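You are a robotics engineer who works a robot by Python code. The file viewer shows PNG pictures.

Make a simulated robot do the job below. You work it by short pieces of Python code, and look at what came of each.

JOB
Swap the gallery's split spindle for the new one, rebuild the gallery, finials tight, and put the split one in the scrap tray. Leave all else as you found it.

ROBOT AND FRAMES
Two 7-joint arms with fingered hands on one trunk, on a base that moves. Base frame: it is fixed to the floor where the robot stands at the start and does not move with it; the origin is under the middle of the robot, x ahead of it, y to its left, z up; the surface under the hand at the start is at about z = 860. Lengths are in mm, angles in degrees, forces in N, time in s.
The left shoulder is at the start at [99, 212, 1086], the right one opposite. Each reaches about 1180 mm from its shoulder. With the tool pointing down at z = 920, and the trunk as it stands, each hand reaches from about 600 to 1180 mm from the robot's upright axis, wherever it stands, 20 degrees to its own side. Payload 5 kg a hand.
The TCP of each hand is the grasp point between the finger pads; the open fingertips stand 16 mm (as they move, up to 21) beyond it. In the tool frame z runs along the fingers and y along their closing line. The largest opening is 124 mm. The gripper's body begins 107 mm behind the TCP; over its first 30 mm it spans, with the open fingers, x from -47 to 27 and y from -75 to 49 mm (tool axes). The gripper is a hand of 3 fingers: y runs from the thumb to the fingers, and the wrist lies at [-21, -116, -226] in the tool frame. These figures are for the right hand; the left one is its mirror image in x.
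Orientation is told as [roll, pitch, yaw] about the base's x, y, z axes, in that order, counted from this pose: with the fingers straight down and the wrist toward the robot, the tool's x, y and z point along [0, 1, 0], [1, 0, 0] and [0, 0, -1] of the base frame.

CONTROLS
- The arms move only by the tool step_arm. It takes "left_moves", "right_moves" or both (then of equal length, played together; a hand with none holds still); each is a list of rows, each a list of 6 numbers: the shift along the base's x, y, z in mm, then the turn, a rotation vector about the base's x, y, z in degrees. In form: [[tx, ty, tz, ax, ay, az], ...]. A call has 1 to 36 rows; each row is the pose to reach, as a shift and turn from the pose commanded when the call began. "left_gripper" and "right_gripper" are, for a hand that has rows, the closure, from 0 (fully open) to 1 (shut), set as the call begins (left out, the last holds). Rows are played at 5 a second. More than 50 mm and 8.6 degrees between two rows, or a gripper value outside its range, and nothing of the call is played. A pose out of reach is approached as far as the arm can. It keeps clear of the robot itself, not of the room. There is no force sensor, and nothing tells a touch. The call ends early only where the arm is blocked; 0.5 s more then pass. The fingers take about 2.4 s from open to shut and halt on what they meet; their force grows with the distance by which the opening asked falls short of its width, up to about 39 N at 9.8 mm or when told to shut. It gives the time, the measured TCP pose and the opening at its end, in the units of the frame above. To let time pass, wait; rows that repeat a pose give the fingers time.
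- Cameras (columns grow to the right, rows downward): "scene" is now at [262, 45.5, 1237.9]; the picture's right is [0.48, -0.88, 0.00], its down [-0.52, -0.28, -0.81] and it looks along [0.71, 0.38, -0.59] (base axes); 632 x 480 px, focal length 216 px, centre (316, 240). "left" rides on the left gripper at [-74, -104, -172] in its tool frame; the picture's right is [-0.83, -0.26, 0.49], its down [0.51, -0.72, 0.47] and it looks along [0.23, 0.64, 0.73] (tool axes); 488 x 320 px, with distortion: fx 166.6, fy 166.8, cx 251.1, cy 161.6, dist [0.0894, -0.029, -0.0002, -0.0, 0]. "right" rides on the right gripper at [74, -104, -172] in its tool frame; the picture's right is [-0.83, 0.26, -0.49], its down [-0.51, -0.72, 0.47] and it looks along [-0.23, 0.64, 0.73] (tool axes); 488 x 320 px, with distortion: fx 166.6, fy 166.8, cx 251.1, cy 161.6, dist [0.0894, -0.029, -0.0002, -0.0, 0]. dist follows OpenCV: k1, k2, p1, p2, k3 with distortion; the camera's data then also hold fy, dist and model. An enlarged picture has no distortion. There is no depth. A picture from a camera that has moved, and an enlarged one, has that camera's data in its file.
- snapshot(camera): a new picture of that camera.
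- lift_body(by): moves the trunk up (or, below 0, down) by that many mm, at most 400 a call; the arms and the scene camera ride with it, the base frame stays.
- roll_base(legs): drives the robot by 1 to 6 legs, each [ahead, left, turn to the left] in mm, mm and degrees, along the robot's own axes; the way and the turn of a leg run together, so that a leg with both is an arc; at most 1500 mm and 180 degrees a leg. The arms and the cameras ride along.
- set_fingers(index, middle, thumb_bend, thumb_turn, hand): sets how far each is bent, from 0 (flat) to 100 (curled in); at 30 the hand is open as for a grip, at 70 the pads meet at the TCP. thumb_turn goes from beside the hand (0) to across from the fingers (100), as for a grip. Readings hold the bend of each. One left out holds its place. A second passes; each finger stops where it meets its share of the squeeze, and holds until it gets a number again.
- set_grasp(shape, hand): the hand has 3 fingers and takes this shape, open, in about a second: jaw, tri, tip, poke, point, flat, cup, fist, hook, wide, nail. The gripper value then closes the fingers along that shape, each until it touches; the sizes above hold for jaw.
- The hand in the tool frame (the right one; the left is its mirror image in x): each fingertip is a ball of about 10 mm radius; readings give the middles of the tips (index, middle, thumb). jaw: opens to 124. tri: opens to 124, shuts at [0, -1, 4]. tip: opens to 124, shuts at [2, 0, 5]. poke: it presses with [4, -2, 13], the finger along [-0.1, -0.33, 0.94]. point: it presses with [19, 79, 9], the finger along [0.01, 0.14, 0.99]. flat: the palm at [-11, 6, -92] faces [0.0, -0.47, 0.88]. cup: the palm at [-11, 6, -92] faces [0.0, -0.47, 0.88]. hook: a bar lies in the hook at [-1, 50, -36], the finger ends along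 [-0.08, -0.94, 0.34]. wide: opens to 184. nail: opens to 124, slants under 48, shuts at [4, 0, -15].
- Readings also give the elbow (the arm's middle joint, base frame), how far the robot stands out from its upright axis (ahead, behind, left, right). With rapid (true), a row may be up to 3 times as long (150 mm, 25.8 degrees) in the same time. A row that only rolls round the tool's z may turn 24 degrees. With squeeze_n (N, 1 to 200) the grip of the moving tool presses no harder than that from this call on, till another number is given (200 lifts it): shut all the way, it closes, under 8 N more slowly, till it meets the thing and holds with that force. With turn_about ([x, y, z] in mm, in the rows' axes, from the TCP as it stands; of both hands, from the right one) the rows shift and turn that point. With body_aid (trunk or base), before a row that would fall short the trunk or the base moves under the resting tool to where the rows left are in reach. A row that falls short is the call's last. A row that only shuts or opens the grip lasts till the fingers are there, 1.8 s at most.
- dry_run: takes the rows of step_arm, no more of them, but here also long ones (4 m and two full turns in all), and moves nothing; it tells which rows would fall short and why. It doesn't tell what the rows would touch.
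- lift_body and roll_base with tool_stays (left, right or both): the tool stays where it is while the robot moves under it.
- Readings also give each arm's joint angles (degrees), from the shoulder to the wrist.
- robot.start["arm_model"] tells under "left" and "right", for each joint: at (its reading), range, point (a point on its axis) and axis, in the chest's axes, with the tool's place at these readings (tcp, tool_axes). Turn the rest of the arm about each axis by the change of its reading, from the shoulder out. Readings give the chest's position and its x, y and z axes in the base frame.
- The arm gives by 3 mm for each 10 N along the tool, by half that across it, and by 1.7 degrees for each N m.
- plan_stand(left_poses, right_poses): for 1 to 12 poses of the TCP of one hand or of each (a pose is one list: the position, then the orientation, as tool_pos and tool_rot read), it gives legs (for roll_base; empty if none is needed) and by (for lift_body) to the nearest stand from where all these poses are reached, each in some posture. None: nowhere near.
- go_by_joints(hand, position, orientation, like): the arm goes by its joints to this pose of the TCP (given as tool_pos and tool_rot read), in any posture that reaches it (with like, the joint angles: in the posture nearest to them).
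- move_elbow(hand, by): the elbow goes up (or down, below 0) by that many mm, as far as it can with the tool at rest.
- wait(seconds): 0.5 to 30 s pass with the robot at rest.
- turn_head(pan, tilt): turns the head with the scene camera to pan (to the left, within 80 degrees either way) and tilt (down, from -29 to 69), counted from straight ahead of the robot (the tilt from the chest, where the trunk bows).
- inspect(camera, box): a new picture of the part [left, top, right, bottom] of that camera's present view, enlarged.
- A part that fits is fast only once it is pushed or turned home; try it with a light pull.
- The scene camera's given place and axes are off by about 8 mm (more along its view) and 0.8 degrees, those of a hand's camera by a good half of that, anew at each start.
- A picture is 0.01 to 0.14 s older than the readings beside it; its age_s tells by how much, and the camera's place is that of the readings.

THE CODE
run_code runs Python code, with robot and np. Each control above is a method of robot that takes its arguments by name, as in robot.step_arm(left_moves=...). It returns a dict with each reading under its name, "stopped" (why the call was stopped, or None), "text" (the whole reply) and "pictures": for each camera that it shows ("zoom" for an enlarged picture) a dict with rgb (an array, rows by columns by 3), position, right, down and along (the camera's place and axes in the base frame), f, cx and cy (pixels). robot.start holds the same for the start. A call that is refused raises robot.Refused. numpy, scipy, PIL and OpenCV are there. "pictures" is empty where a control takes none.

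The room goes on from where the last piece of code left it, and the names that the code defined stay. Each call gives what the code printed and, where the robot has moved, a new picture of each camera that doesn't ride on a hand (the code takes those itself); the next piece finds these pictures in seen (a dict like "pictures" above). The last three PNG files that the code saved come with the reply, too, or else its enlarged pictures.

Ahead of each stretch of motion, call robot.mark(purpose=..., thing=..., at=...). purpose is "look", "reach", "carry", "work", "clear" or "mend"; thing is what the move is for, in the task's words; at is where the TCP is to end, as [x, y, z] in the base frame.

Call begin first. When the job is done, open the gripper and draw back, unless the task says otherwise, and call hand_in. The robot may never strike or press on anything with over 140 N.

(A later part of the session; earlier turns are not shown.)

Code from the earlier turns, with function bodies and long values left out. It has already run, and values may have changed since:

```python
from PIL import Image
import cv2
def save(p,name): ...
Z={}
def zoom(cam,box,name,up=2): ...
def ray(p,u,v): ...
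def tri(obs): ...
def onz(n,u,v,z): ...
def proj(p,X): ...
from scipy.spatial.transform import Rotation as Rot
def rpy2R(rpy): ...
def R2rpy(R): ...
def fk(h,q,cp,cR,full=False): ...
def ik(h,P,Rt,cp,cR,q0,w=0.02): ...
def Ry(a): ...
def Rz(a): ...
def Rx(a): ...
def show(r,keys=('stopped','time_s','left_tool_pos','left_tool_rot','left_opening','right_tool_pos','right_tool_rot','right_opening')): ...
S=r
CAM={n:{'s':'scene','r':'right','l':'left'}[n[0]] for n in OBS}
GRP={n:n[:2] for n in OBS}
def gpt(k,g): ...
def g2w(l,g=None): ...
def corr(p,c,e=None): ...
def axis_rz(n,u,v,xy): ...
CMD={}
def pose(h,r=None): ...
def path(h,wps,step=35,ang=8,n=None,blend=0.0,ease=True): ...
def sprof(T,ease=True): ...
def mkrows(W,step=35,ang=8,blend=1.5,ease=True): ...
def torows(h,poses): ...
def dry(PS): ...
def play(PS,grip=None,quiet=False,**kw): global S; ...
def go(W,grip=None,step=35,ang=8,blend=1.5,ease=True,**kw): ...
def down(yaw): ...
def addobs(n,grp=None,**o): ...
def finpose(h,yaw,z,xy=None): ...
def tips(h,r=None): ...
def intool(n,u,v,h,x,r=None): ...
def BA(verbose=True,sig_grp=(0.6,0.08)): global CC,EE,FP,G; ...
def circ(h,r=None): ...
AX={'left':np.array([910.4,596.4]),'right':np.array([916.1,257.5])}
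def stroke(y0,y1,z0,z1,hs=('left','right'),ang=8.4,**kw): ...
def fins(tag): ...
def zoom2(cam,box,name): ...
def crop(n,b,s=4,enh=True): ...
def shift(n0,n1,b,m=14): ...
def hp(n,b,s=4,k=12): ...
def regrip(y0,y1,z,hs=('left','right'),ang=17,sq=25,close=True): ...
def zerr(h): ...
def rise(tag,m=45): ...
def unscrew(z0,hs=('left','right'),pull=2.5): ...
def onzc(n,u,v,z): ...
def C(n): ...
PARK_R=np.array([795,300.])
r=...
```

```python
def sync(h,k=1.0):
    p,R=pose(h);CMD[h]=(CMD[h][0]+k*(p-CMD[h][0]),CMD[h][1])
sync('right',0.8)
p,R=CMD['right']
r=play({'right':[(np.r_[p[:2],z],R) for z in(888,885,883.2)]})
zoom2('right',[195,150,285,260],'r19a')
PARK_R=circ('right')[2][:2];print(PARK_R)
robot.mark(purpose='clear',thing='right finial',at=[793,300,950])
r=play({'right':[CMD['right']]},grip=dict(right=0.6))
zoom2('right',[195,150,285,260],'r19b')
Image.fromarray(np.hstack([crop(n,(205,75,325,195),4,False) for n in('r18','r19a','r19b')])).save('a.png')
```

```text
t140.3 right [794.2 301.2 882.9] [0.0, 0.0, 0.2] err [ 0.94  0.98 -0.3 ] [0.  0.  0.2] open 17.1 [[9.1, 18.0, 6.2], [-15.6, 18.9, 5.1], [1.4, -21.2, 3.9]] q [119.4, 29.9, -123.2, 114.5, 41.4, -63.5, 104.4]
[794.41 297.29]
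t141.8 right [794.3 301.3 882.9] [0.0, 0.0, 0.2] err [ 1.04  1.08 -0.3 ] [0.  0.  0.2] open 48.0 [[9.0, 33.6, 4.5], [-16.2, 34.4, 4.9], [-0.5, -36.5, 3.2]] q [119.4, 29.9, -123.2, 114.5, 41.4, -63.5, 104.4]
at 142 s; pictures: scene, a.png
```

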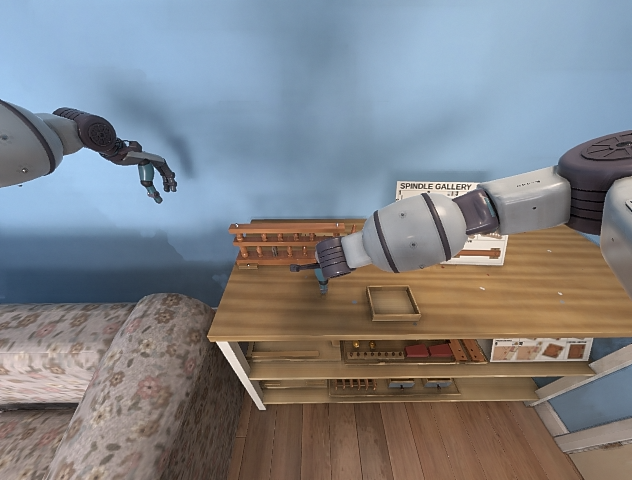

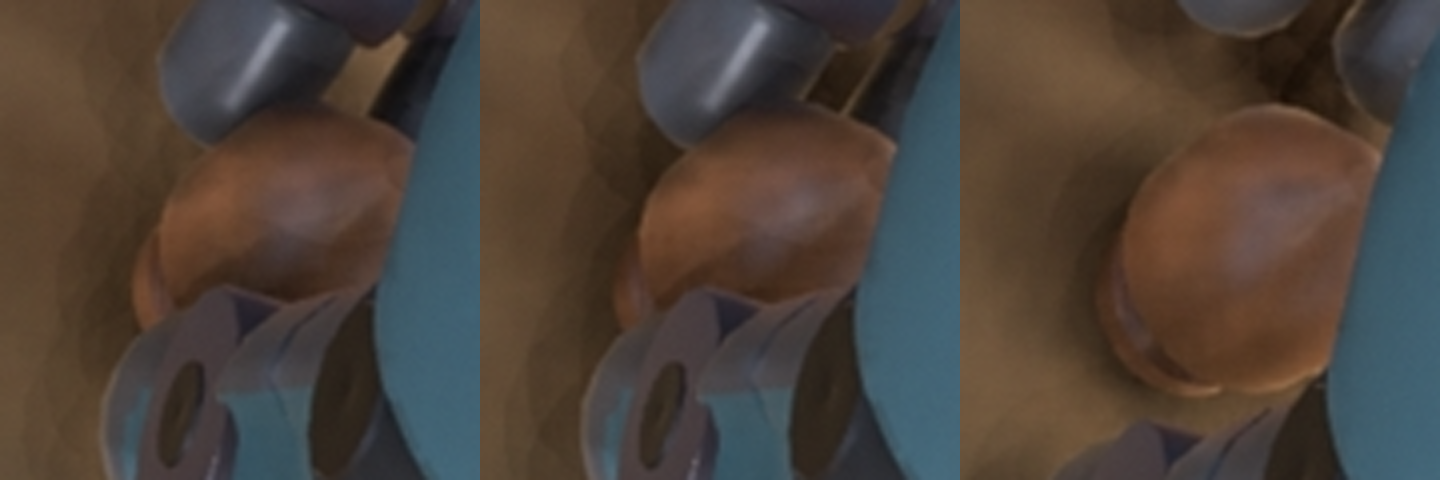

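```python
sync('right',0.8)
RS=np.array([[0,0,1],[0,-1,0],[1,0,0]],float).T
def side(yaw,pitch=12): return Rz(yaw)@Ry(pitch)@RS
def hand_spheres(h,op=32):
    t=op/2+10;d=t-20
    s=[('idx',[8.5,t,5],10),('mid',[-16,t,5],10),('thb',[0,-t-1,3],11),('idxD',[8.5,30+.85*d,-15],10),('midD',[-16,36.5+.85*d,-9],10),
       ('idxP',[9,39+.5*d,-46],13),('midP',[-17,56+.5*d,-43],13),('thbI',[0,-31-.8*d,-23],13),('thbM',[0,-40-.5*d,-66],15),('thbB',[2,-45,-95],19),
       ('kn1',[8,28,-100],17),('kn2',[-20,36,-99],17),('palm',[-10,-5,-118],33),('palm2',[-14,-42,-142],35),('heel',[-21,-78,-176],35),
       ('wrist',[-21,-116,-226],56),('cam',[78,-110,-180],22),('camarm',[35,-100,-186],14)]
    m=np.array([1 if h=='right' else -1,1,1]);return [(n,np.array(p,float)*m,r) for n,p,r in s]
def boxd(X,lo,hi):
    d=np.maximum(np.array(lo)-X,X-np.array(hi));return np.linalg.norm(np.maximum(d,0))+min(d.max(),0)
BOX=dict(table=([612,-900,830],[1192,638,860]),gal=([886,226,860],[941,627,1038]),finial=([780,283,860],[808,311,902]),sheet=([900,-400,860],[1060,45,1120]),tray=([665,25,860],[790,180,892]))
def clear(h,poses,op=32,boxes=None,skip=()):
    out={}
    for i,(p,R) in enumerate(poses):
        for n,c,r in hand_spheres(h,op):
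            X=p+R@c
            for b,(lo,hi) in (boxes or BOX).items():
                if b in skip: continue
                d=boxd(X,lo,hi)-r
                if b not in out or d<out[b][0]: out[b]=(round(float(d),1),n,i)
    return out
SP=g2w([0,56,G['hb']]);print('split foot',SP)
SG=np.array([3.6,0,0])   # spindle axis relative to TCP, along the level forward direction
def sppose(foot,yaw,pitch=12,back=0,up=0):
    f=Rz(yaw)@[1,0,0];return (np.array(foot)+[0,0,34+up]-f*(3.4+back),side(yaw,pitch))
MID=g2w([0,0,(G['m0']+G['m1'])/2+4.5])
W={'right':[(CMD['right'][0]+[0,0,75],CMD['right'][1]),sppose(SP,-4,back=75,up=12)],
   'left':[(MID+[20,130,140],down(1)),(MID+[0,0,100],down(1))]}
PS=mkrows(W,step=35);print(len(PS['left']))
print(clear('right',PS['right'][2:]),clear('left',PS['left'],op=56))
PT={'right':PS['right']+[sppose(SP,-4,back=75,up=12),sppose(SP,-4)],'left':PS['left']+[(MID,down(1)),(MID+[0,0,34],down(1))]}
dry(PT);print(clear('right',[sppose(SP,-4)]))
```

```text
split foot [912.51 482.51 889.05]
19
{'table': (45.5, 'wrist', 16), 'gal': (18.8, 'midP', 0), 'finial': (28.0, 'mid', 0), 'sheet': (234.0, 'kn2', 0), 'tray': (113.5, 'mid', 0)} {'table': (187.5, 'idx', 18), 'gal': (12.0, 'mid', 18), 'finial': (195.0, 'thb', 18), 'sheet': (317.2, 'cam', 18), 'tray': (298.2, 'thb', 18)}
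every row is in reach
left fingertips at the last pose, as now bent (base frame): [[951.0, 418.0, 991.0], [951.0, 442.0, 991.0], [874.0, 426.0, 992.0]]
right fingertips at the last pose, as now bent (base frame): [[913.0, 449.0, 930.0], [908.0, 448.0, 906.0], [915.0, 519.0, 922.0]]
{'table': (33.5, 'wrist', 0), 'gal': (-38.1, 'thb', 0), 'finial': (114.7, 'midP', 0), 'sheet': (371.2, 'midP', 0), 'tray': (244.7, 'midP', 0)}
at 142 s; pictures: scene
```

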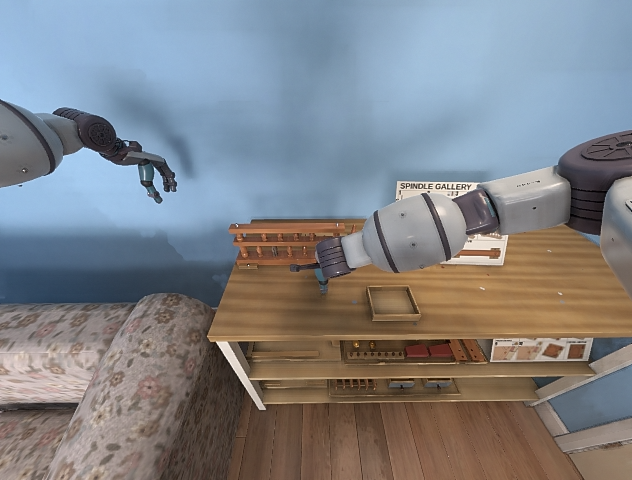

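```python
robot.mark(purpose='reach',thing='middle rail (left hand) and split spindle (right hand)',at=[913,426,962])
r=play(PS)
pl=robot.snapshot(camera='left')['pictures']['left'];pr=robot.snapshot(camera='right')['pictures']['right']
zoom('left',[200,40,440,300],'l20');zoom('right',[90,90,330,280],'r20');zoom('scene',[210,170,370,320],'s20')
print(S['right_elbow'],S['chest position'])
```

```text
t146.8 right [833.4 488.8 935.8] [77.9, -0.3, -93.8] err [-0.9   0.82  0.75] [-0.29  0.12  0.2 ] open 48.2 [[9.0, 33.6, 4.5], [-16.2, 34.4, 4.9], [-0.5, -36.5, 3.2]] q [58.7, -6.4, -71.1, 80.9, -50.5, -115.2, 167.3]
t146.8 left [ 913.9  426.1 1060.9] [0.0, -0.1, 1.2] err [ 0.43 -0.42 -1.61] [ 0.  -0.1  0.2] open 54.4 [[-9.1, 37.4, 4.7], [15.0, 38.0, 4.9], [0.4, -39.5, 4.3]] q [-49.5, 142.9, 64.1, 103.6, 63.5, -60.1, 78.4]
l20 (321, 488, 3) {'position': array([ 811.8,  349.1, 1232.8]), 'right': array([-0.24, -0.83, -0.49]), 'down': array([-0.73,  0.49, -0.47]), 'along': array([ 0.64,  0.25, -0.73]), 'f': np.float64(215.4), 'cx': np.float64(162.0), 'cy': np.float64(150.5), 'age_s': np.float64(0.041), 'up': np.int64(2)}
r20 (321, 488, 3) {'position': array([ 687.8,  602.5, 1042.2]), 'right': array([-0.67, -0.22, -0.71]), 'down': array([ 0.4 ,  0.69, -0.6 ]), 'along': array([ 0.62, -0.68, -0.38]), 'f': np.float64(290.8), 'cx': np.float64(309.6), 'cy': np.float64(122.3), 'age_s': np.float64(0.038), 'up': np.int64(2)}
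s20 (480, 632, 3) {'position': array([ 323.5,  328.2, 1457.5]), 'right': array([-0., -1.,  0.]), 'down': array([-0.64,  0.  , -0.77]), 'along': array([ 0.77, -0.  , -0.64]), 'f': np.float64(692.6), 'cx': np.float64(399.2), 'cy': np.float64(224.0), 'age_s': np.float64(0.037), 'up': np.int64(2)}
[470.2, 203.7, 924.4] [157.7, 328.2, 1303.6]
at 147 s; pictures: scene, l20.png, r20.png, s20.png
```

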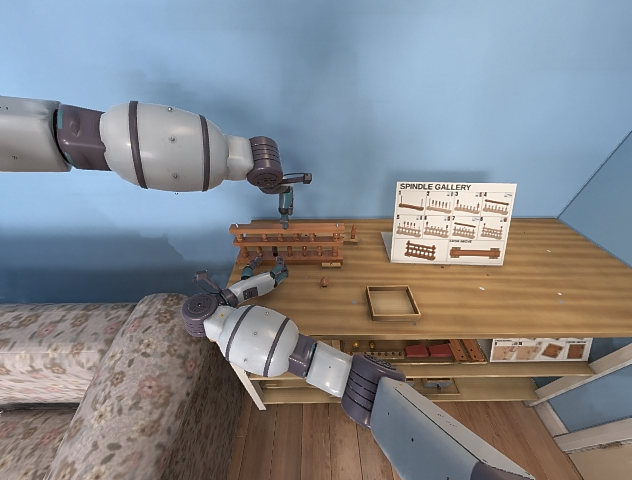

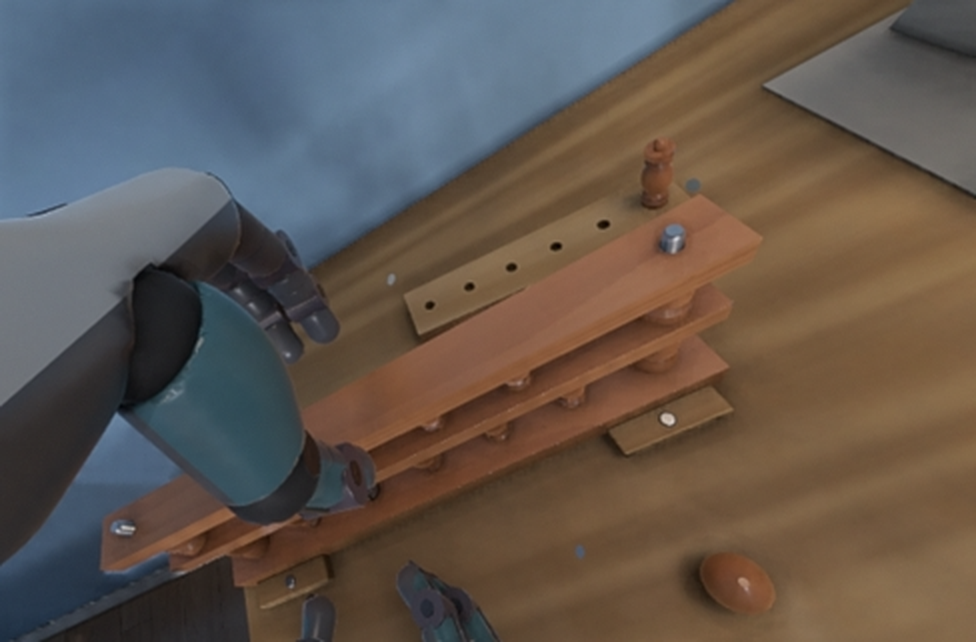

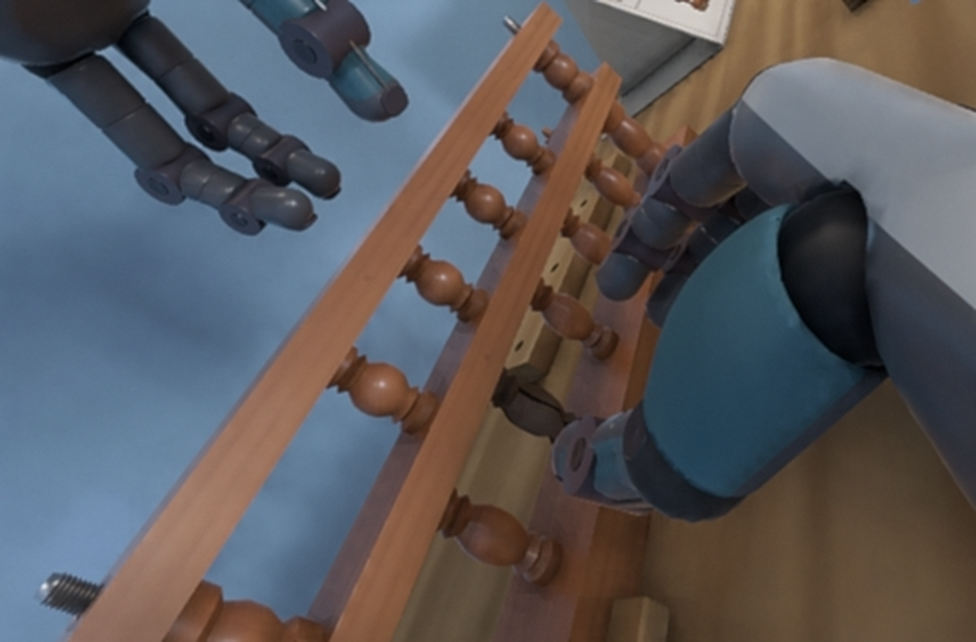

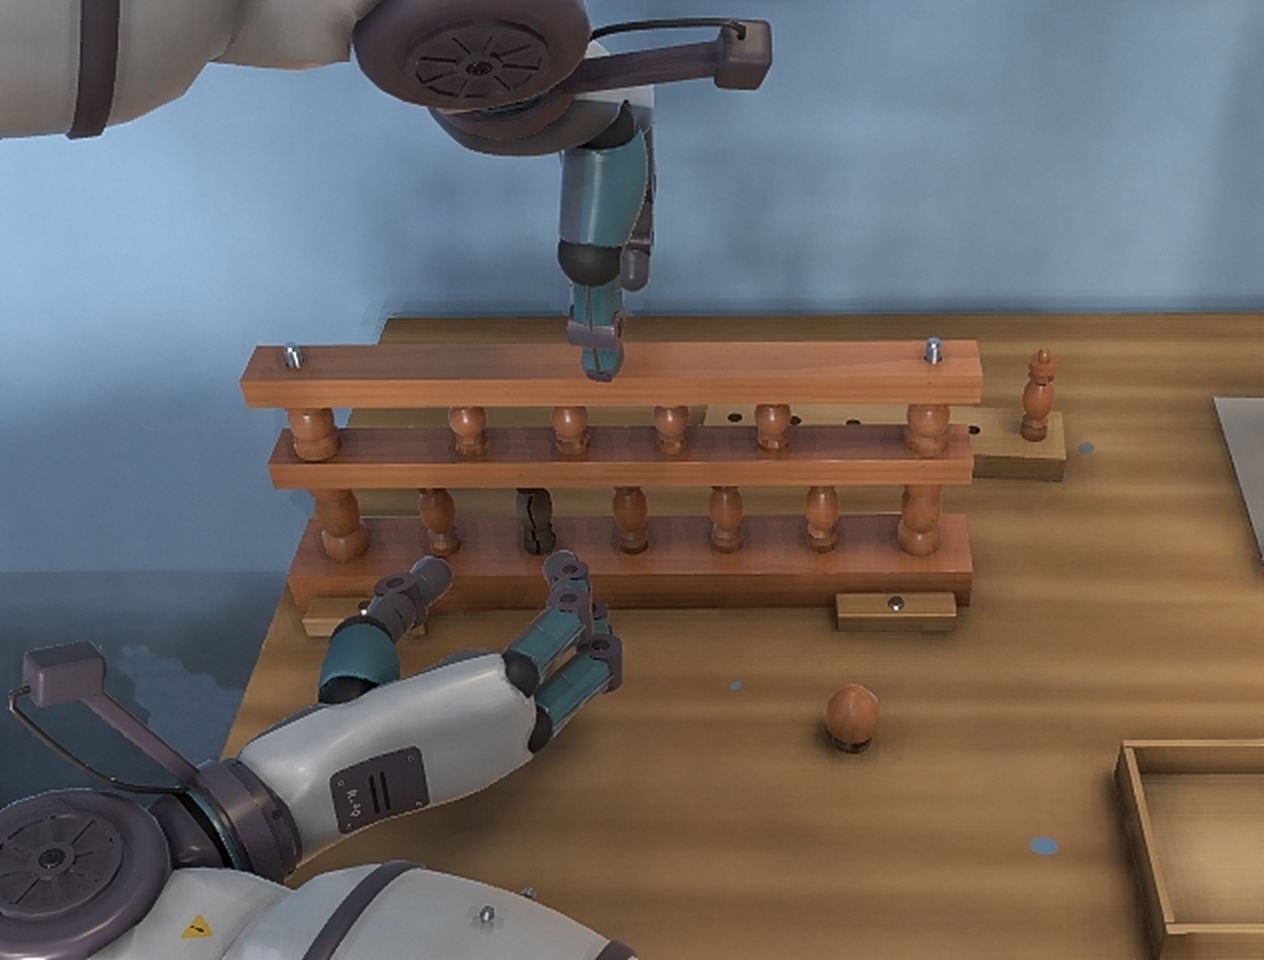

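```python
def chest(r=None):
    r=r or S;return np.array(r['chest position']),np.array(r['chest axes']).T
def selfmotion(h,P,R,cp,cR,q0,n=14,dq=8):
    out=[]
    for sgn in(1,-1):
        q=np.array(q0,float)
        for k in range(n):
            J=np.zeros((6,7));p0,R_=fk(h,q,cp,cR)
            for i in range(7):
                qq=q.copy();qq[i]+=0.01;p1,R1=fk(h,qq,cp,cR);J[:,i]=np.r_[p1-p0,np.degrees(Rot.from_matrix(R1@R_.T).as_rotvec())*4]/0.01
            v=np.linalg.svd(J)[2][-1]
            if k==0: v=v*np.sign(v[2])*sgn
            elif v@pv<0: v=-v
            pv=v;qn,e=ik(h,P,R,cp,cR,q+v*dq)
            if e>1 or np.linalg.norm(qn-q)<1: break
            q=qn;out.append((sgn*(k+1),q,fk(h,q,cp,cR,True)[2]))
    return sorted(out,key=lambda o:o[0])
cp,cR=chest()
P,R=sppose(SP,-4)
q,e=ik('right',P,R,cp,cR,np.array(S['right_joint angles']));print(q,e,fk('right',q,cp,cR,True)[2][[3,5]])
for k,qq,pts in selfmotion('right',P,R,cp,cR,q,dq=14): print(k,np.round(qq),pts[3])
addobs('l20','l20',h1=(603,224),h2=(556,246),h3=(511,267),h4=(469,286),h5=(430,305),spot2=(693,186),spot3=(391,279),spot=(580,551),scrR=(667,418),basRft=(729,366),newtip=(659,141))
BA();print(FP['newtip'],FP['h1'],FP['h5'])
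```

```text
[  60.21   -9.52  -64.54   69.51  -50.98 -105.61  170.  ] 0.004054745011459199 [[478.06 226.46 940.44]
 [692.7  614.02 949.14]]
1 [  55.  -12.  -57.   70.  -60. -101.  167.] [447.79 245.67 922.88]
2 [ 51. -15. -50.  70. -68. -95. 164.] [416.76 269.45 910.72]
3 [ 47. -19. -42.  70. -77. -90. 162.] [386.14 297.15 904.81]
4 [ 45. -21. -40.  70. -80. -87. 162.] [374.82 308.57 904.32]
r0b rms 1.10 [('topRft', array([ 2.4, -2.6]))]
l1 rms 0.84 [('topLbt', array([-1.5, -2.5]))]
l2 rms 1.02 [('topLft', array([-0.2, -2.5]))]
{'X': (914.38, 0.58), 'Y': (426.78, 0.57), 'Z': (859.67, 0.7), 'yaw': (0.94, 0.1), 'Lr': (194.94, 0.32), 'Wr': (15.79, 0.13), 'Lb': (199.79, 0.34), 'Wb': (24.76, 0.18), 'hb': (29.38, 0.34), 'm0': (89.91, 0.4), 'm1': (107.14, 0.38), 't0': (147.63, 0.44), 't1': (164.93, 0.44), 'ft': (205.99, 0.5), 'Yr': (169.86, 0.31)}
scene [ 2.41 -0.71 -8.47  0.03 -0.33 -0.27] [1.4  1.33 1.46 0.1  0.11 0.09]
left [-3.38 -0.34 -1.06 -0.14 -0.19 -0.05] [0.97 1.05 1.16 0.11 0.09 0.1 ]
right [ 2.62 -0.01 -3.07 -0.45  0.11  0.32] [0.87 0.88 1.13 0.1  0.1  0.1 ]
[1033.03  173.42  948.69] [1035.87  212.61  879.33] [1048.55  372.46  879.15]
at 147 s; pictures: none, as the robot has not moved
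```

```python
sync('left',0.6)
MID=g2w([0,0,(G['m0']+G['m1'])/2+4.5]);print(MID)
MIDT=MID+[0.6,0,0]
r=go({'left':[(MIDT,down(G['yaw']))]},step=22)
zoom('left',[200,100,360,280],'l21a')
r=play({'left':[CMD['left']]},grip=dict(left=1),squeeze_n=18)
zoom('scene',[225,195,355,285],'s21');zoom('right',[90,90,330,280],'r21')
```

```text
[914.38 426.78 962.69]
t148.4 left [915.6 426.7 963.9] [0.1, -0.1, 1.2] err [ 0.62 -0.08  1.21] [ 0.1  -0.1   0.26] open 54.4 [[-9.1, 37.4, 4.7], [15.0, 38.0, 4.9], [0.4, -39.5, 4.3]] q [-56.4, 144.4, 61.1, 101.9, 54.6, -56.1, 84.3]
l21a (321, 488, 3) {'position': array([ 812.3,  350.5, 1134.4]), 'right': array([-0.25, -0.83, -0.49]), 'down': array([-0.73,  0.49, -0.47]), 'along': array([ 0.64,  0.24, -0.73]), 'f': np.float64(306.2), 'cx': np.float64(193.6), 'cy': np.float64(111.4), 'age_s': np.float64(0.036), 'up': np.int64(2)}
t150.2 left [915.8 426.5 964.2] [0.0, -0.2, 1.2] err [ 0.82 -0.28  1.51] [ 0.   -0.2   0.26] open 25.0 [[-8.9, 21.0, 5.2], [15.5, 22.6, 5.3], [-0.6, -26.1, 4.2]] q [-56.4, 144.4, 61.1, 101.9, 54.5, -56.1, 84.4]
s21 (480, 632, 3) {'position': array([ 324.2,  328.1, 1456.6]), 'right': array([-0., -1.,  0.]), 'down': array([-0.64,  0.  , -0.77]), 'along': array([ 0.77, -0.  , -0.64]), 'f': np.float64(1052.2), 'cx': np.float64(442.4), 'cy': np.float64(240.0), 'age_s': np.float64(0.034), 'up': np.int64(2)}
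r21 (321, 488, 3) {'position': array([ 688. ,  602.4, 1042. ]), 'right': array([-0.67, -0.22, -0.71]), 'down': array([ 0.4 ,  0.69, -0.6 ]), 'along': array([ 0.62, -0.68, -0.38]), 'f': np.float64(290.8), 'cx': np.float64(309.6), 'cy': np.float64(122.3), 'age_s': np.float64(0.035), 'up': np.int64(2)}
at 150 s; pictures: scene, l21a.png, s21.png, r21.png
```

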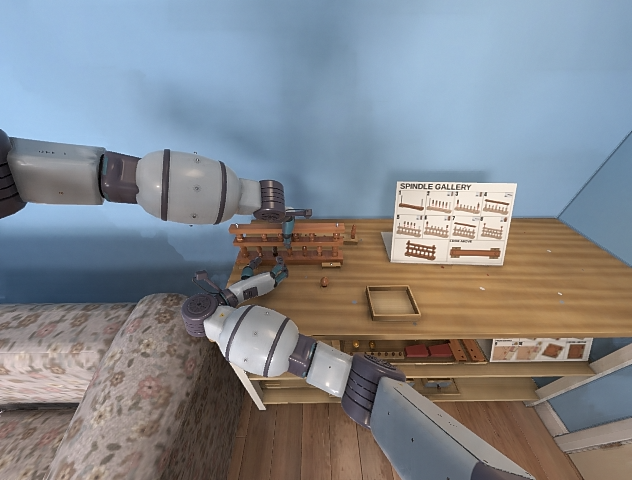

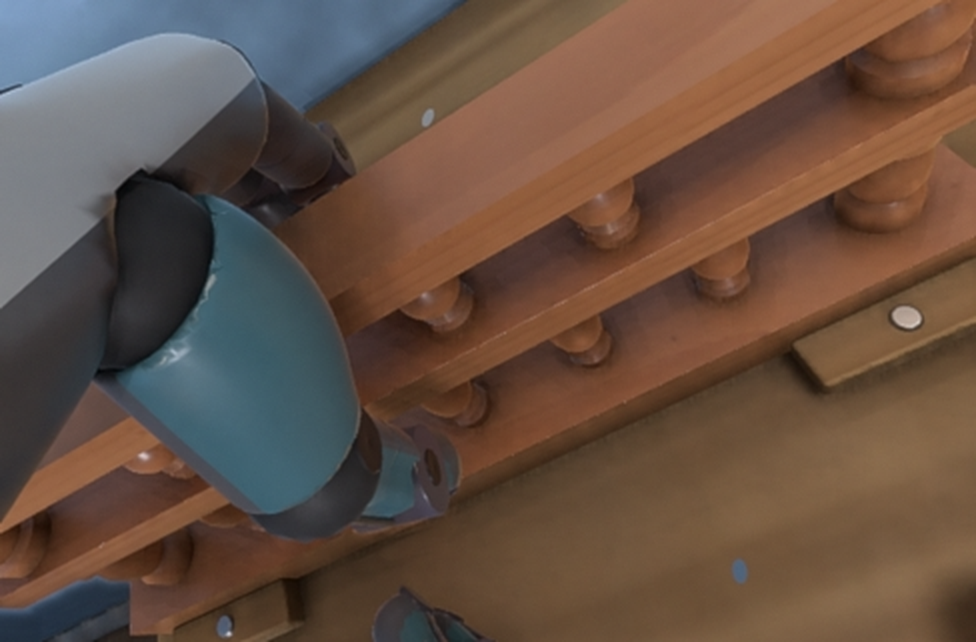

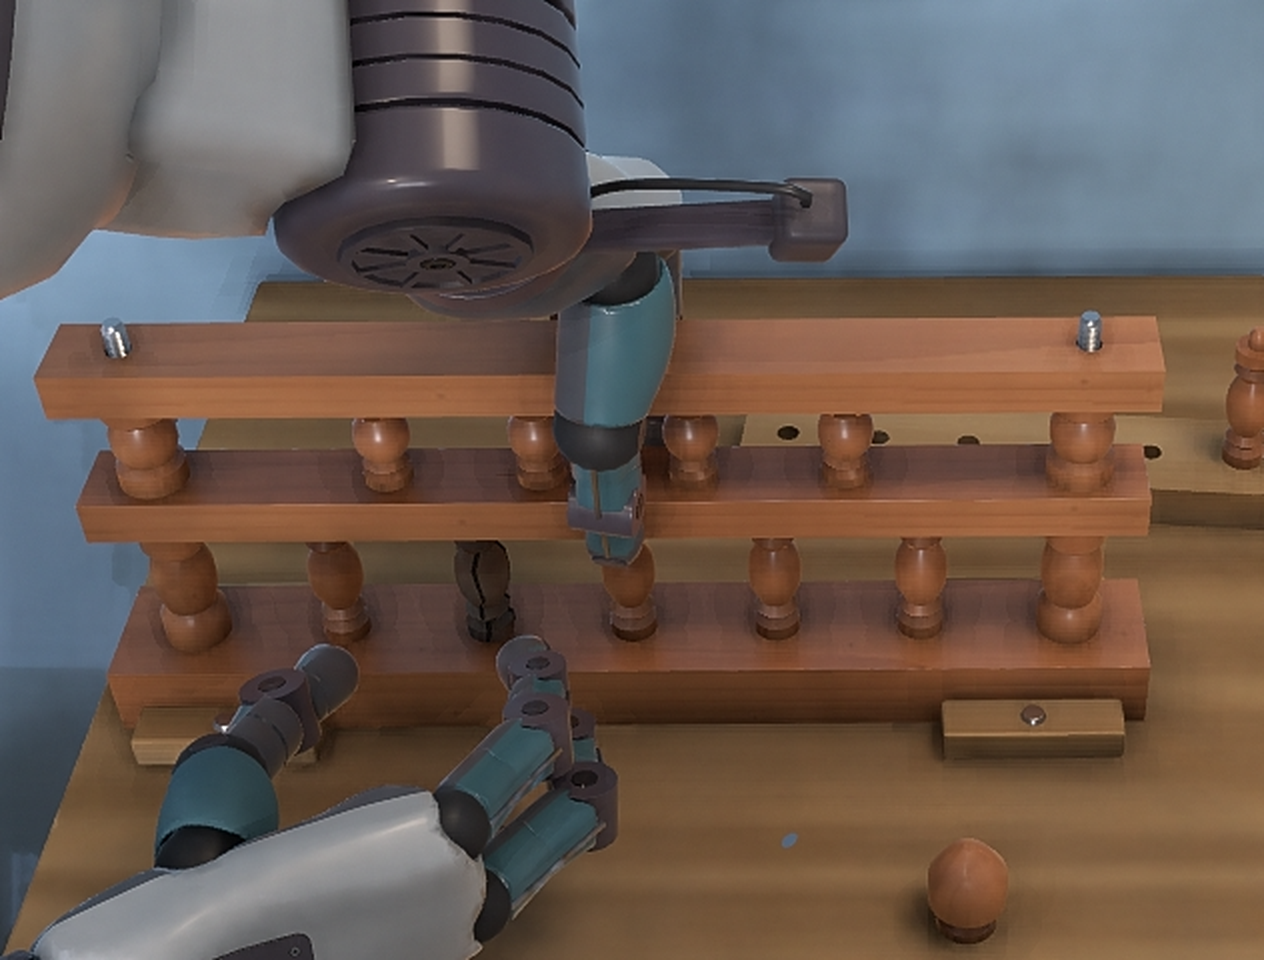

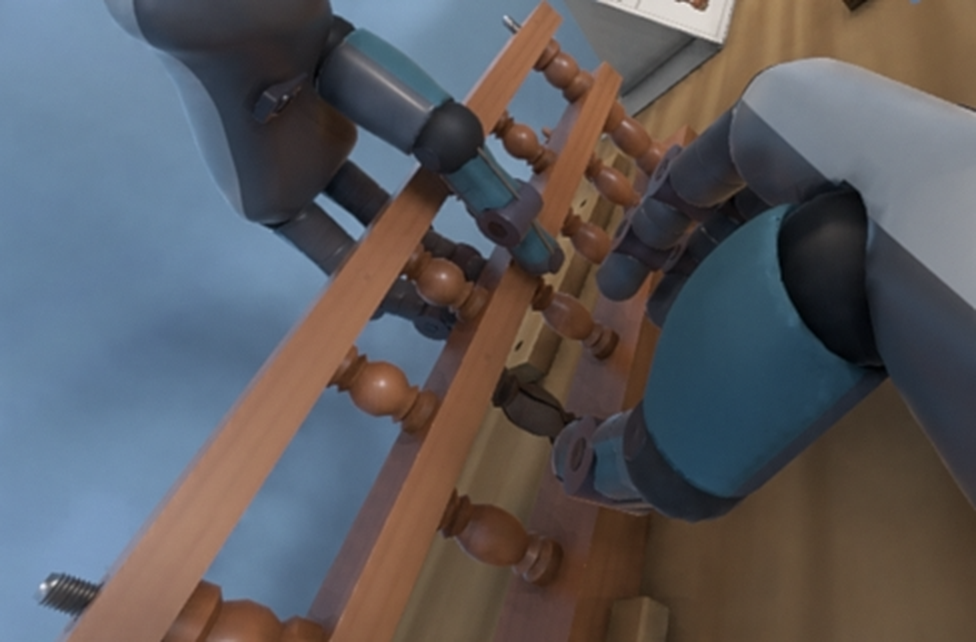

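```python
robot.mark(purpose='carry',thing='middle rail with the upper tier, up along the rods',at=[915,427,997])
LG=CMD['left']
r=play({'left':[(LG[0]+[0,0,dz],LG[1]) for dz in(1.5,4,7,10,12)]})
zoom('scene',[225,195,355,285],'s22');zoom('right',[90,90,330,280],'r22')
```

```text
t151.6 left [914.8 426.8 974.5] [0.0, -0.2, 1.2] err [-0.18  0.02 -0.19] [ 0.   -0.2   0.26] open 24.3 [[-9.1, 20.5, 5.3], [16.0, 21.6, 5.5], [-0.6, -26.1, 4.2]] q [-55.4, 144.3, 61.2, 102.2, 55.5, -56.4, 83.8]
s22 (480, 632, 3) {'position': array([ 324.2,  328.2, 1456.7]), 'right': array([-0., -1.,  0.]), 'down': array([-0.64,  0.  , -0.77]), 'along': array([ 0.77, -0.  , -0.64]), 'f': np.float64(1052.2), 'cx': np.float64(442.4), 'cy': np.float64(240.0), 'age_s': np.float64(0.019), 'up': np.int64(2)}
r22 (321, 488, 3) {'position': array([ 688. ,  602.4, 1042.2]), 'right': array([-0.67, -0.22, -0.71]), 'down': array([ 0.4 ,  0.69, -0.6 ]), 'along': array([ 0.62, -0.68, -0.38]), 'f': np.float64(290.8), 'cx': np.float64(309.6), 'cy': np.float64(122.3), 'age_s': np.float64(0.02), 'up': np.int64(2)}
at 152 s; pictures: scene, s22.png, r22.png
```

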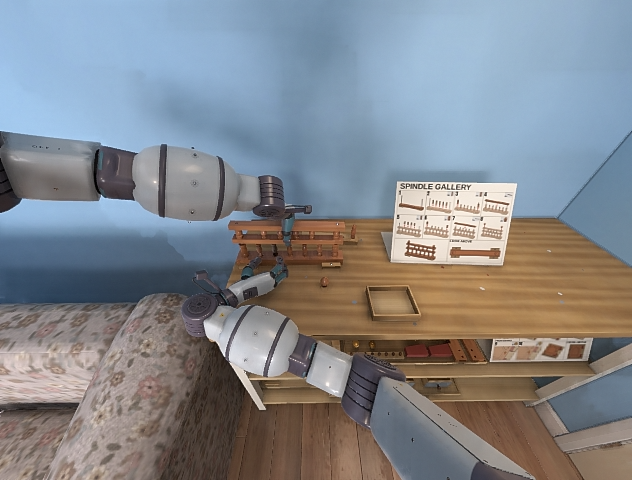

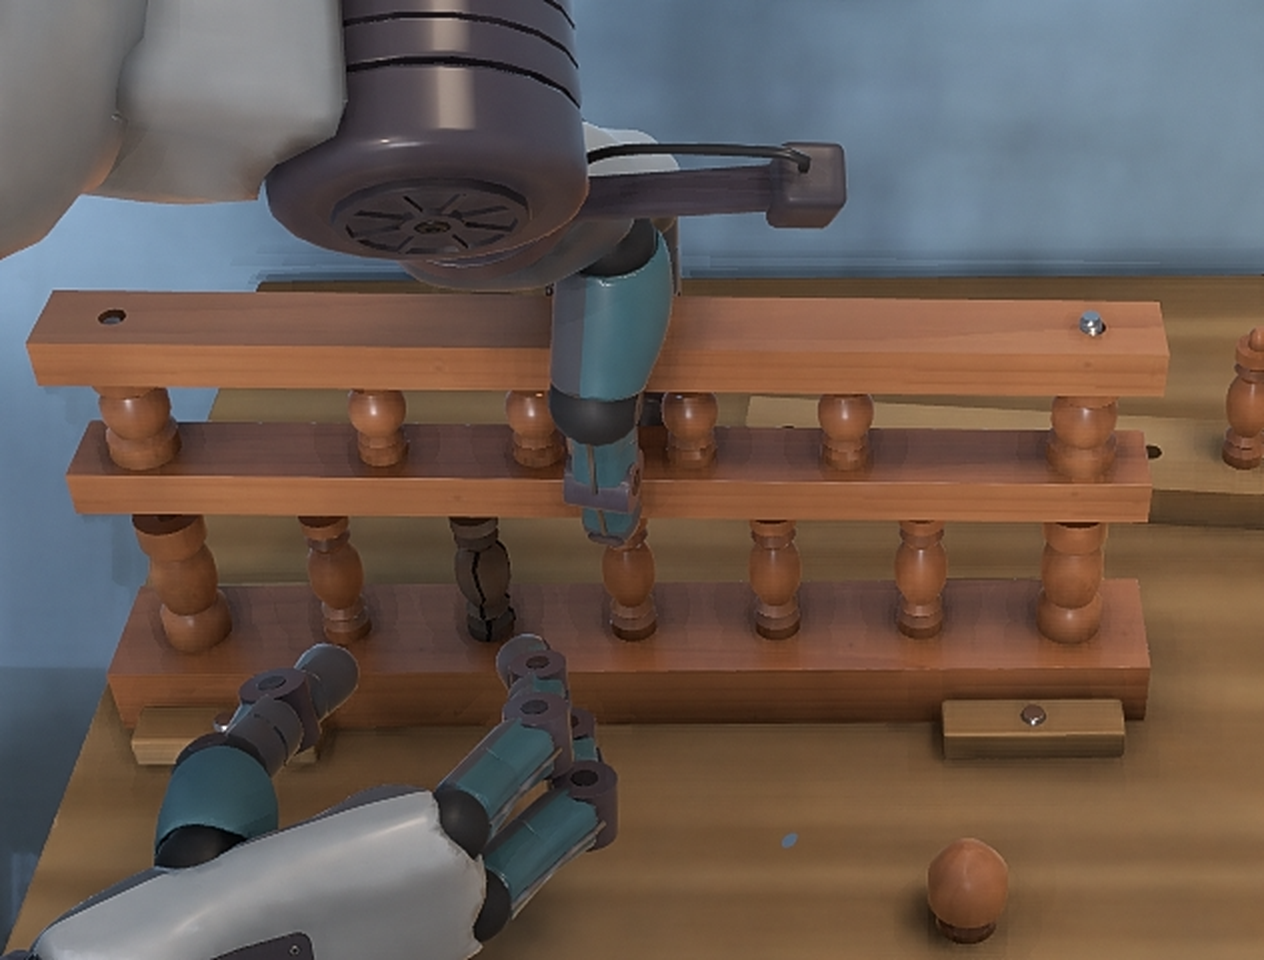

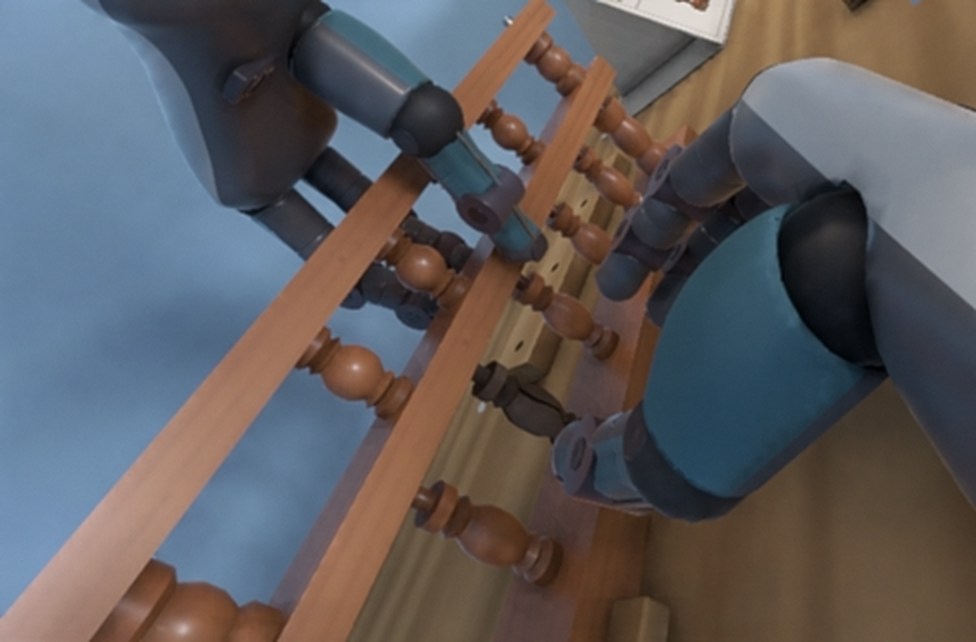

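```python
r=play({'left':[(LG[0]+[0,0,dz],Rx(-a)@LG[1]) for dz,a in((14,.3),(18,.6),(23,.9),(28,1.1),(32,1.1),(35,1.1))]})
zoom('scene',[225,195,355,285],'s23');zoom('right',[90,90,330,280],'r23')
```

```text
t153.1 left [915.2 427.6 996.3] [-0.8, -0.2, 0.8] err [ 0.22  0.82 -1.39] [ 0.3  -0.21 -0.14] open 24.3 [[-9.0, 21.2, 5.2], [15.9, 21.2, 3.7], [-0.6, -26.1, 4.2]] q [-55.3, 143.1, 62.9, 102.6, 57.0, -56.7, 82.0]
s23 (480, 632, 3) {'position': array([ 322.6,  328.2, 1460.7]), 'right': array([-0., -1.,  0.]), 'down': array([-0.64,  0.  , -0.77]), 'along': array([ 0.77, -0.  , -0.64]), 'f': np.float64(1052.2), 'cx': np.float64(442.4), 'cy': np.float64(240.0), 'age_s': np.float64(0.021), 'up': np.int64(2)}
r23 (321, 488, 3) {'position': array([ 688.5,  602. , 1041.7]), 'right': array([-0.67, -0.22, -0.71]), 'down': array([ 0.4,  0.7, -0.6]), 'along': array([ 0.62, -0.68, -0.38]), 'f': np.float64(290.8), 'cx': np.float64(309.6), 'cy': np.float64(122.3), 'age_s': np.float64(0.022), 'up': np.int64(2)}
at 153 s; pictures: scene, s23.png, r23.png
```

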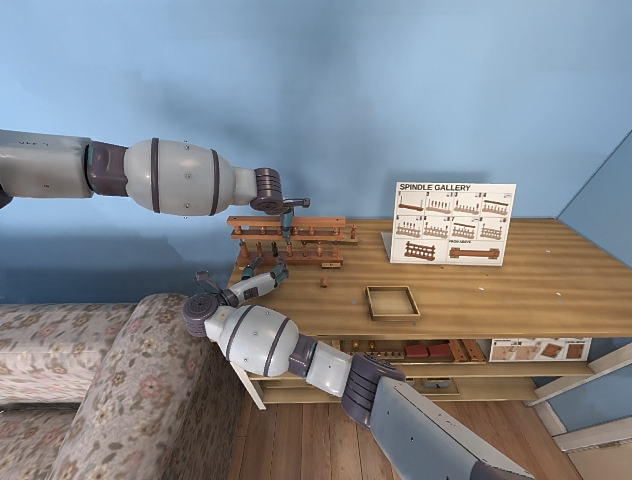

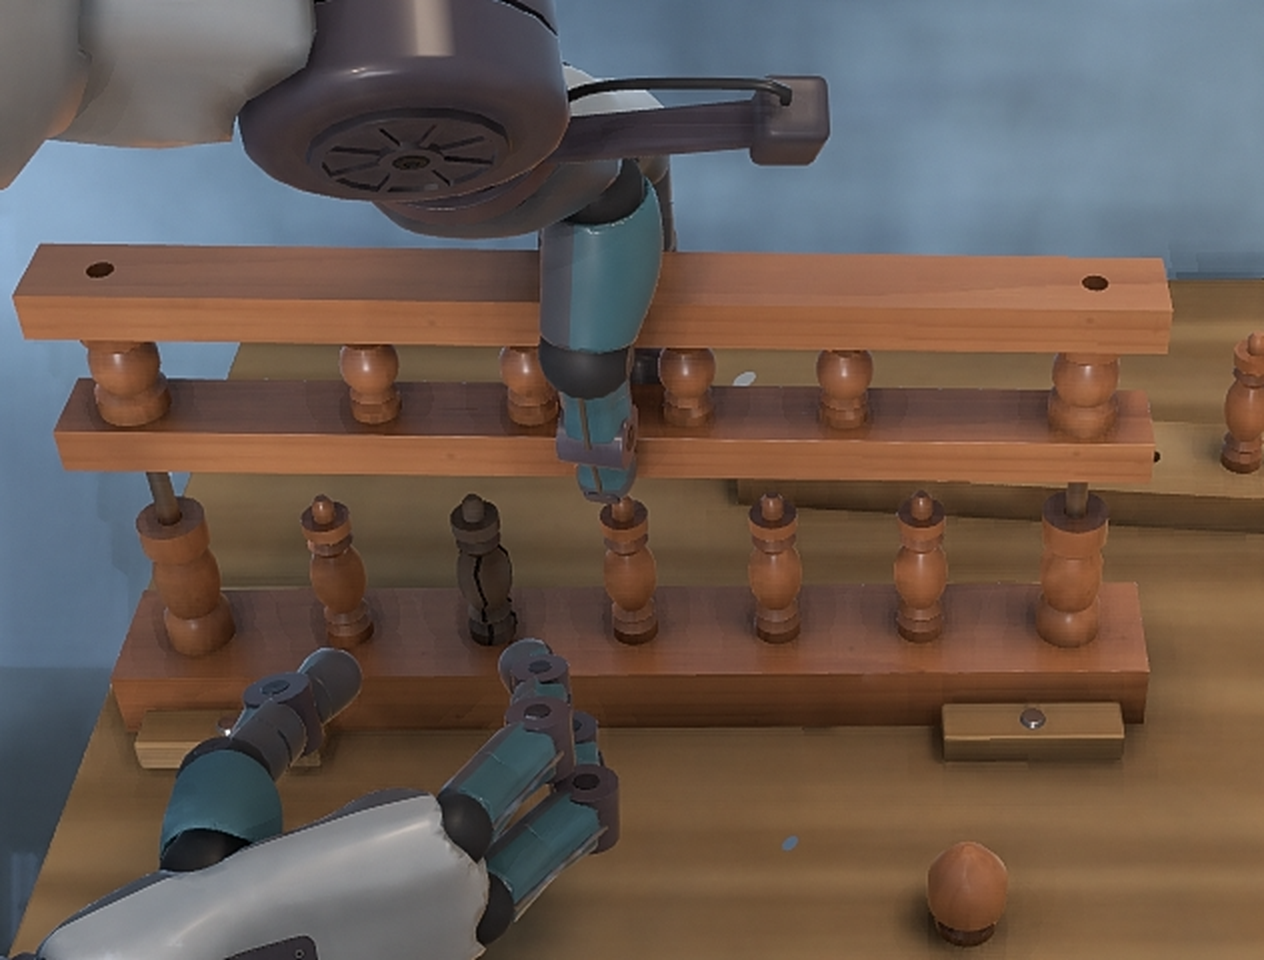

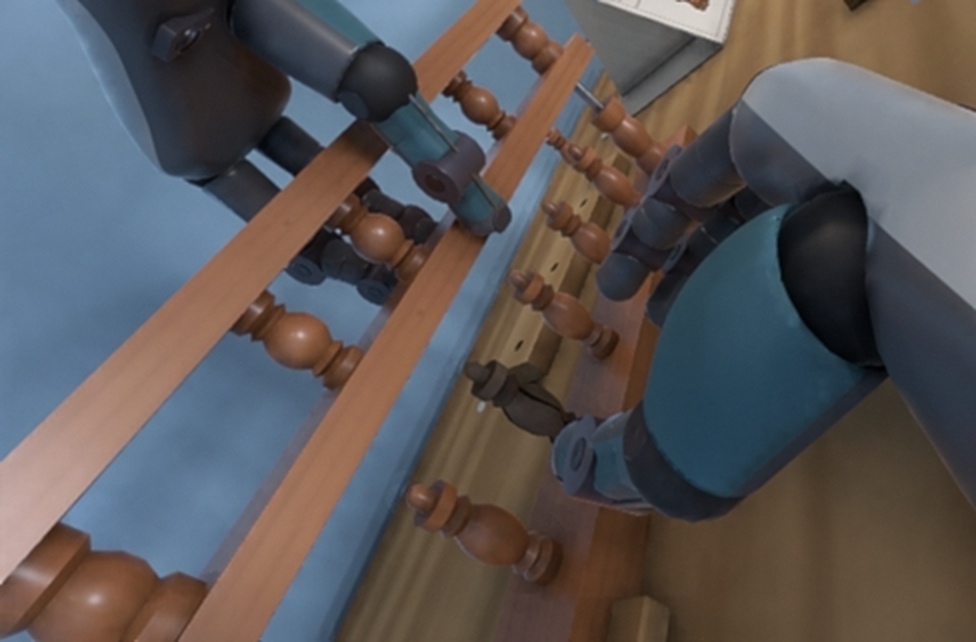

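```python
robot.mark(purpose='reach',thing='split spindle',at=[910,483,923])
sync('right',0.6)
SP=g2w([0,56,G['hb']]);print(SP)
r=go({'right':[sppose(SP,-4,15,back=30,up=1)]},grip=dict(right=0.74),step=18)
zoom('scene',[240,215,320,275],'s24');zoom('right',[150,130,290,250],'r24')
print(S['right_elbow'])
```

```text
[913.46 482.77 889.04]
t155.3 right [880.2 485.8 923.3] [75.0, -0.2, -94.0] err [ 0.06  0.7  -0.74] [-0.2   0.01 -0.  ] open 33.3 [[9.3, 26.5, 5.4], [-16.1, 25.6, 5.1], [0.7, -27.4, 3.1]] q [64.2, -6.5, -72.9, 74.9, -40.5, -113.8, 171.0]
s24 (480, 632, 3) {'position': array([ 324.4,  328.2, 1457.3]), 'right': array([-0., -1.,  0.]), 'down': array([-0.64,  0.  , -0.77]), 'along': array([ 0.77, -0.  , -0.64]), 'f': np.float64(1709.9), 'cx': np.float64(600.4), 'cy': np.float64(200.5), 'age_s': np.float64(0.023), 'up': np.int64(2)}
r24 (321, 488, 3) {'position': array([ 741.7,  598.1, 1037.2]), 'right': array([-0.71, -0.22, -0.67]), 'down': array([ 0.37,  0.7 , -0.61]), 'along': array([ 0.6 , -0.69, -0.41]), 'f': np.float64(455.0), 'cx': np.float64(325.3), 'cy': np.float64(85.6), 'age_s': np.float64(0.024), 'up': np.int64(2)}
[502.1, 202.8, 953.8]
at 155 s; pictures: scene, s24.png, r24.png
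```

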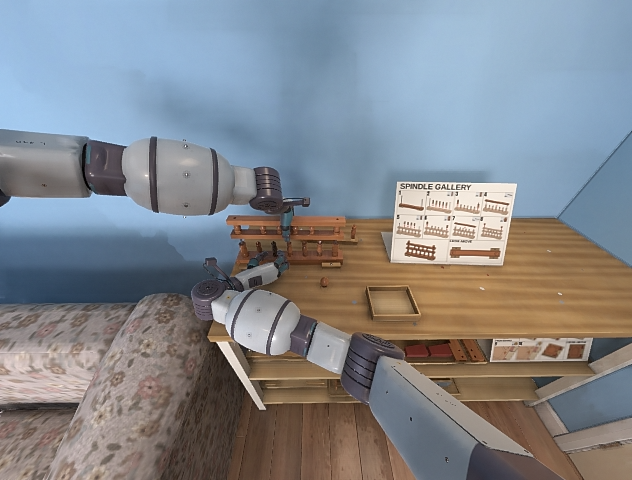

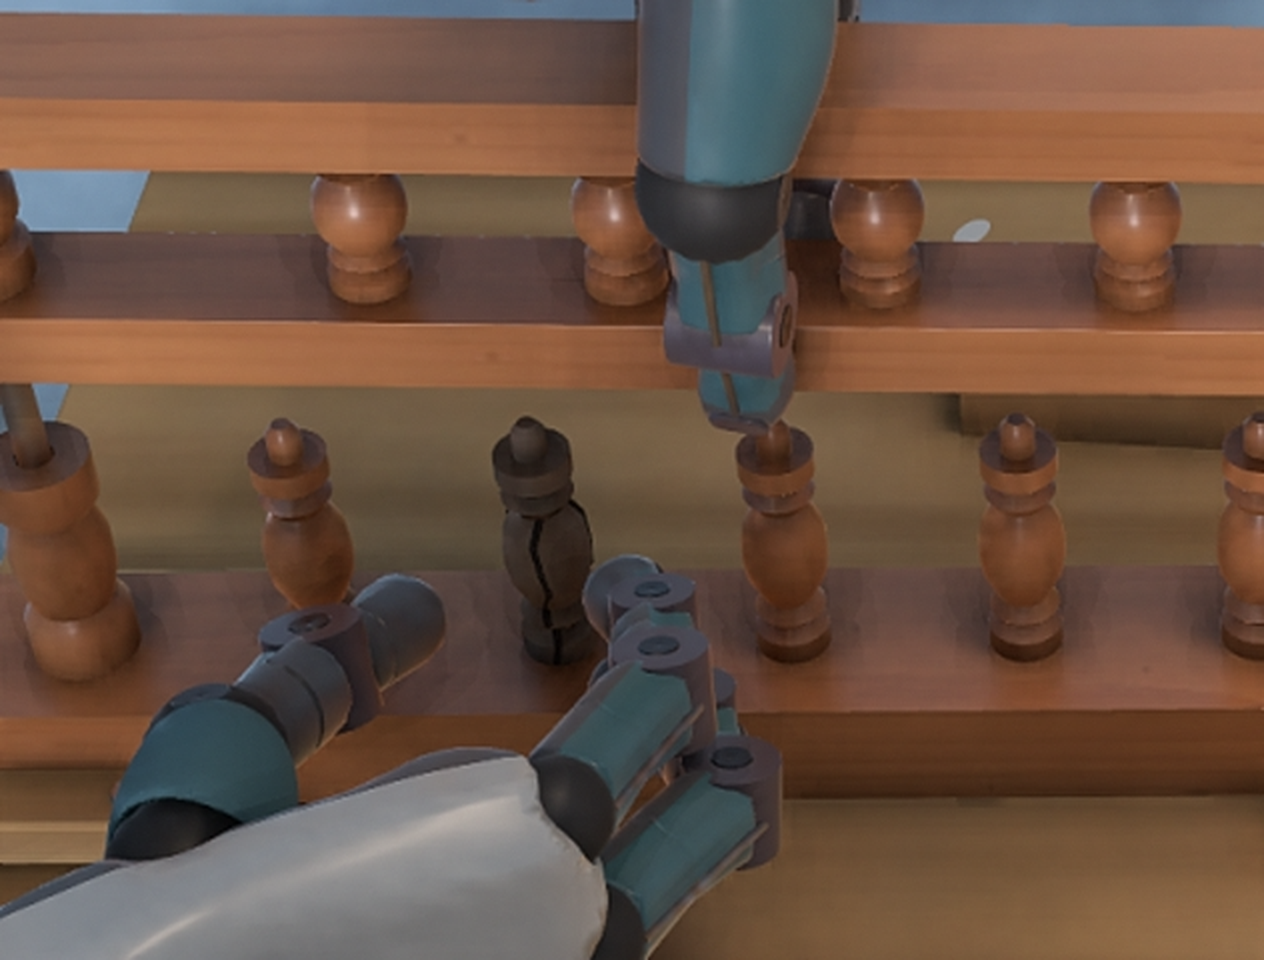

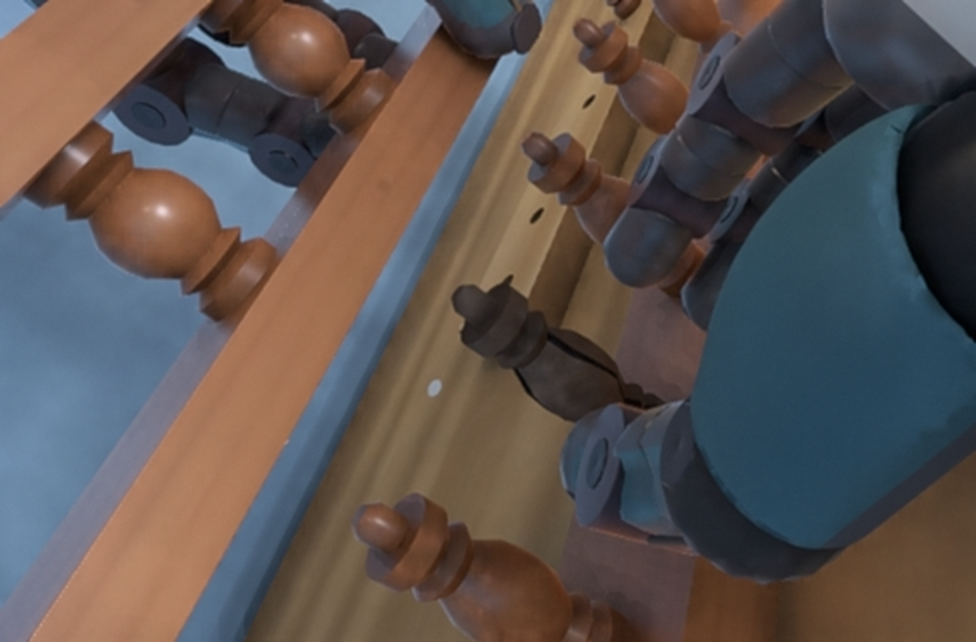

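```python
def tric(obs):
    A=np.zeros((3,3));b=np.zeros(3);R=[]
    for n,u,v in obs:
        o,d=ray(C(n),u,v);M=np.eye(3)-np.outer(d,d);A+=M;b+=M@o;R.append((o,M))
    x=np.linalg.solve(A,b)
    return x,np.array([np.linalg.norm(M@(x-o)) for o,M in R])
print(tric([('s24',526,423),('r24',460,297)]),g2w([0,56,G['hb']+70]))
print(tric([('s24',280,424),('r24',362,520)]),g2w([0,112,G['hb']+70]))
print(proj(C('s24'),tips('right')),proj(C('r24'),tips('right')))
def overlay(n,pts=(),circles=(),name=None):
    p=Z[n];up=p.get('up',1);im=cv2.resize(p['rgb'],None,fx=up,fy=up,interpolation=cv2.INTER_CUBIC).copy();q=C(n)
    for X in pts:
        u=proj(q,X);cv2.drawMarker(im,(int(round(u[0])),int(round(u[1]))),(0,255,0),cv2.MARKER_CROSS,10,1)
    for X,r in circles:
        a=X-q['position'];a/=np.linalg.norm(a);e1=np.cross(a,[0.1,0.2,1]);e1/=np.linalg.norm(e1);e2=np.cross(a,e1)
        t=np.linspace(0,2*np.pi,40)[:,None];U=proj(q,X+r*(np.cos(t)*e1+np.sin(t)*e2))
        cv2.polylines(im,[np.round(U).astype(np.int32)],True,(255,255,0),1,cv2.LINE_AA)
    Image.fromarray(im).save((name or n+'o')+'.png')
for n in('s24','r24'): overlay(n,[g2w([0,y,G['hb']+z]) for y in(0,56,112) for z in(0,30,60,70)],[(t,10) for t in np.vstack([tips('right'),tips('left')])])
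```

```text
(array([912.24, 482.58, 958.63]), array([0.21, 0.21])) [913.46 482.77 959.04]
(array([910.94, 538.32, 959.13]), array([0.29, 0.29])) [912.54 538.76 959.04]
[[627.94 591.77]
 [629.83 689.53]
 [395.09 618.26]] [[636.9  252.21]
 [718.98 301.82]
 [608.6  464.42]]
at 155 s; pictures: s24o.png, r24o.png
```

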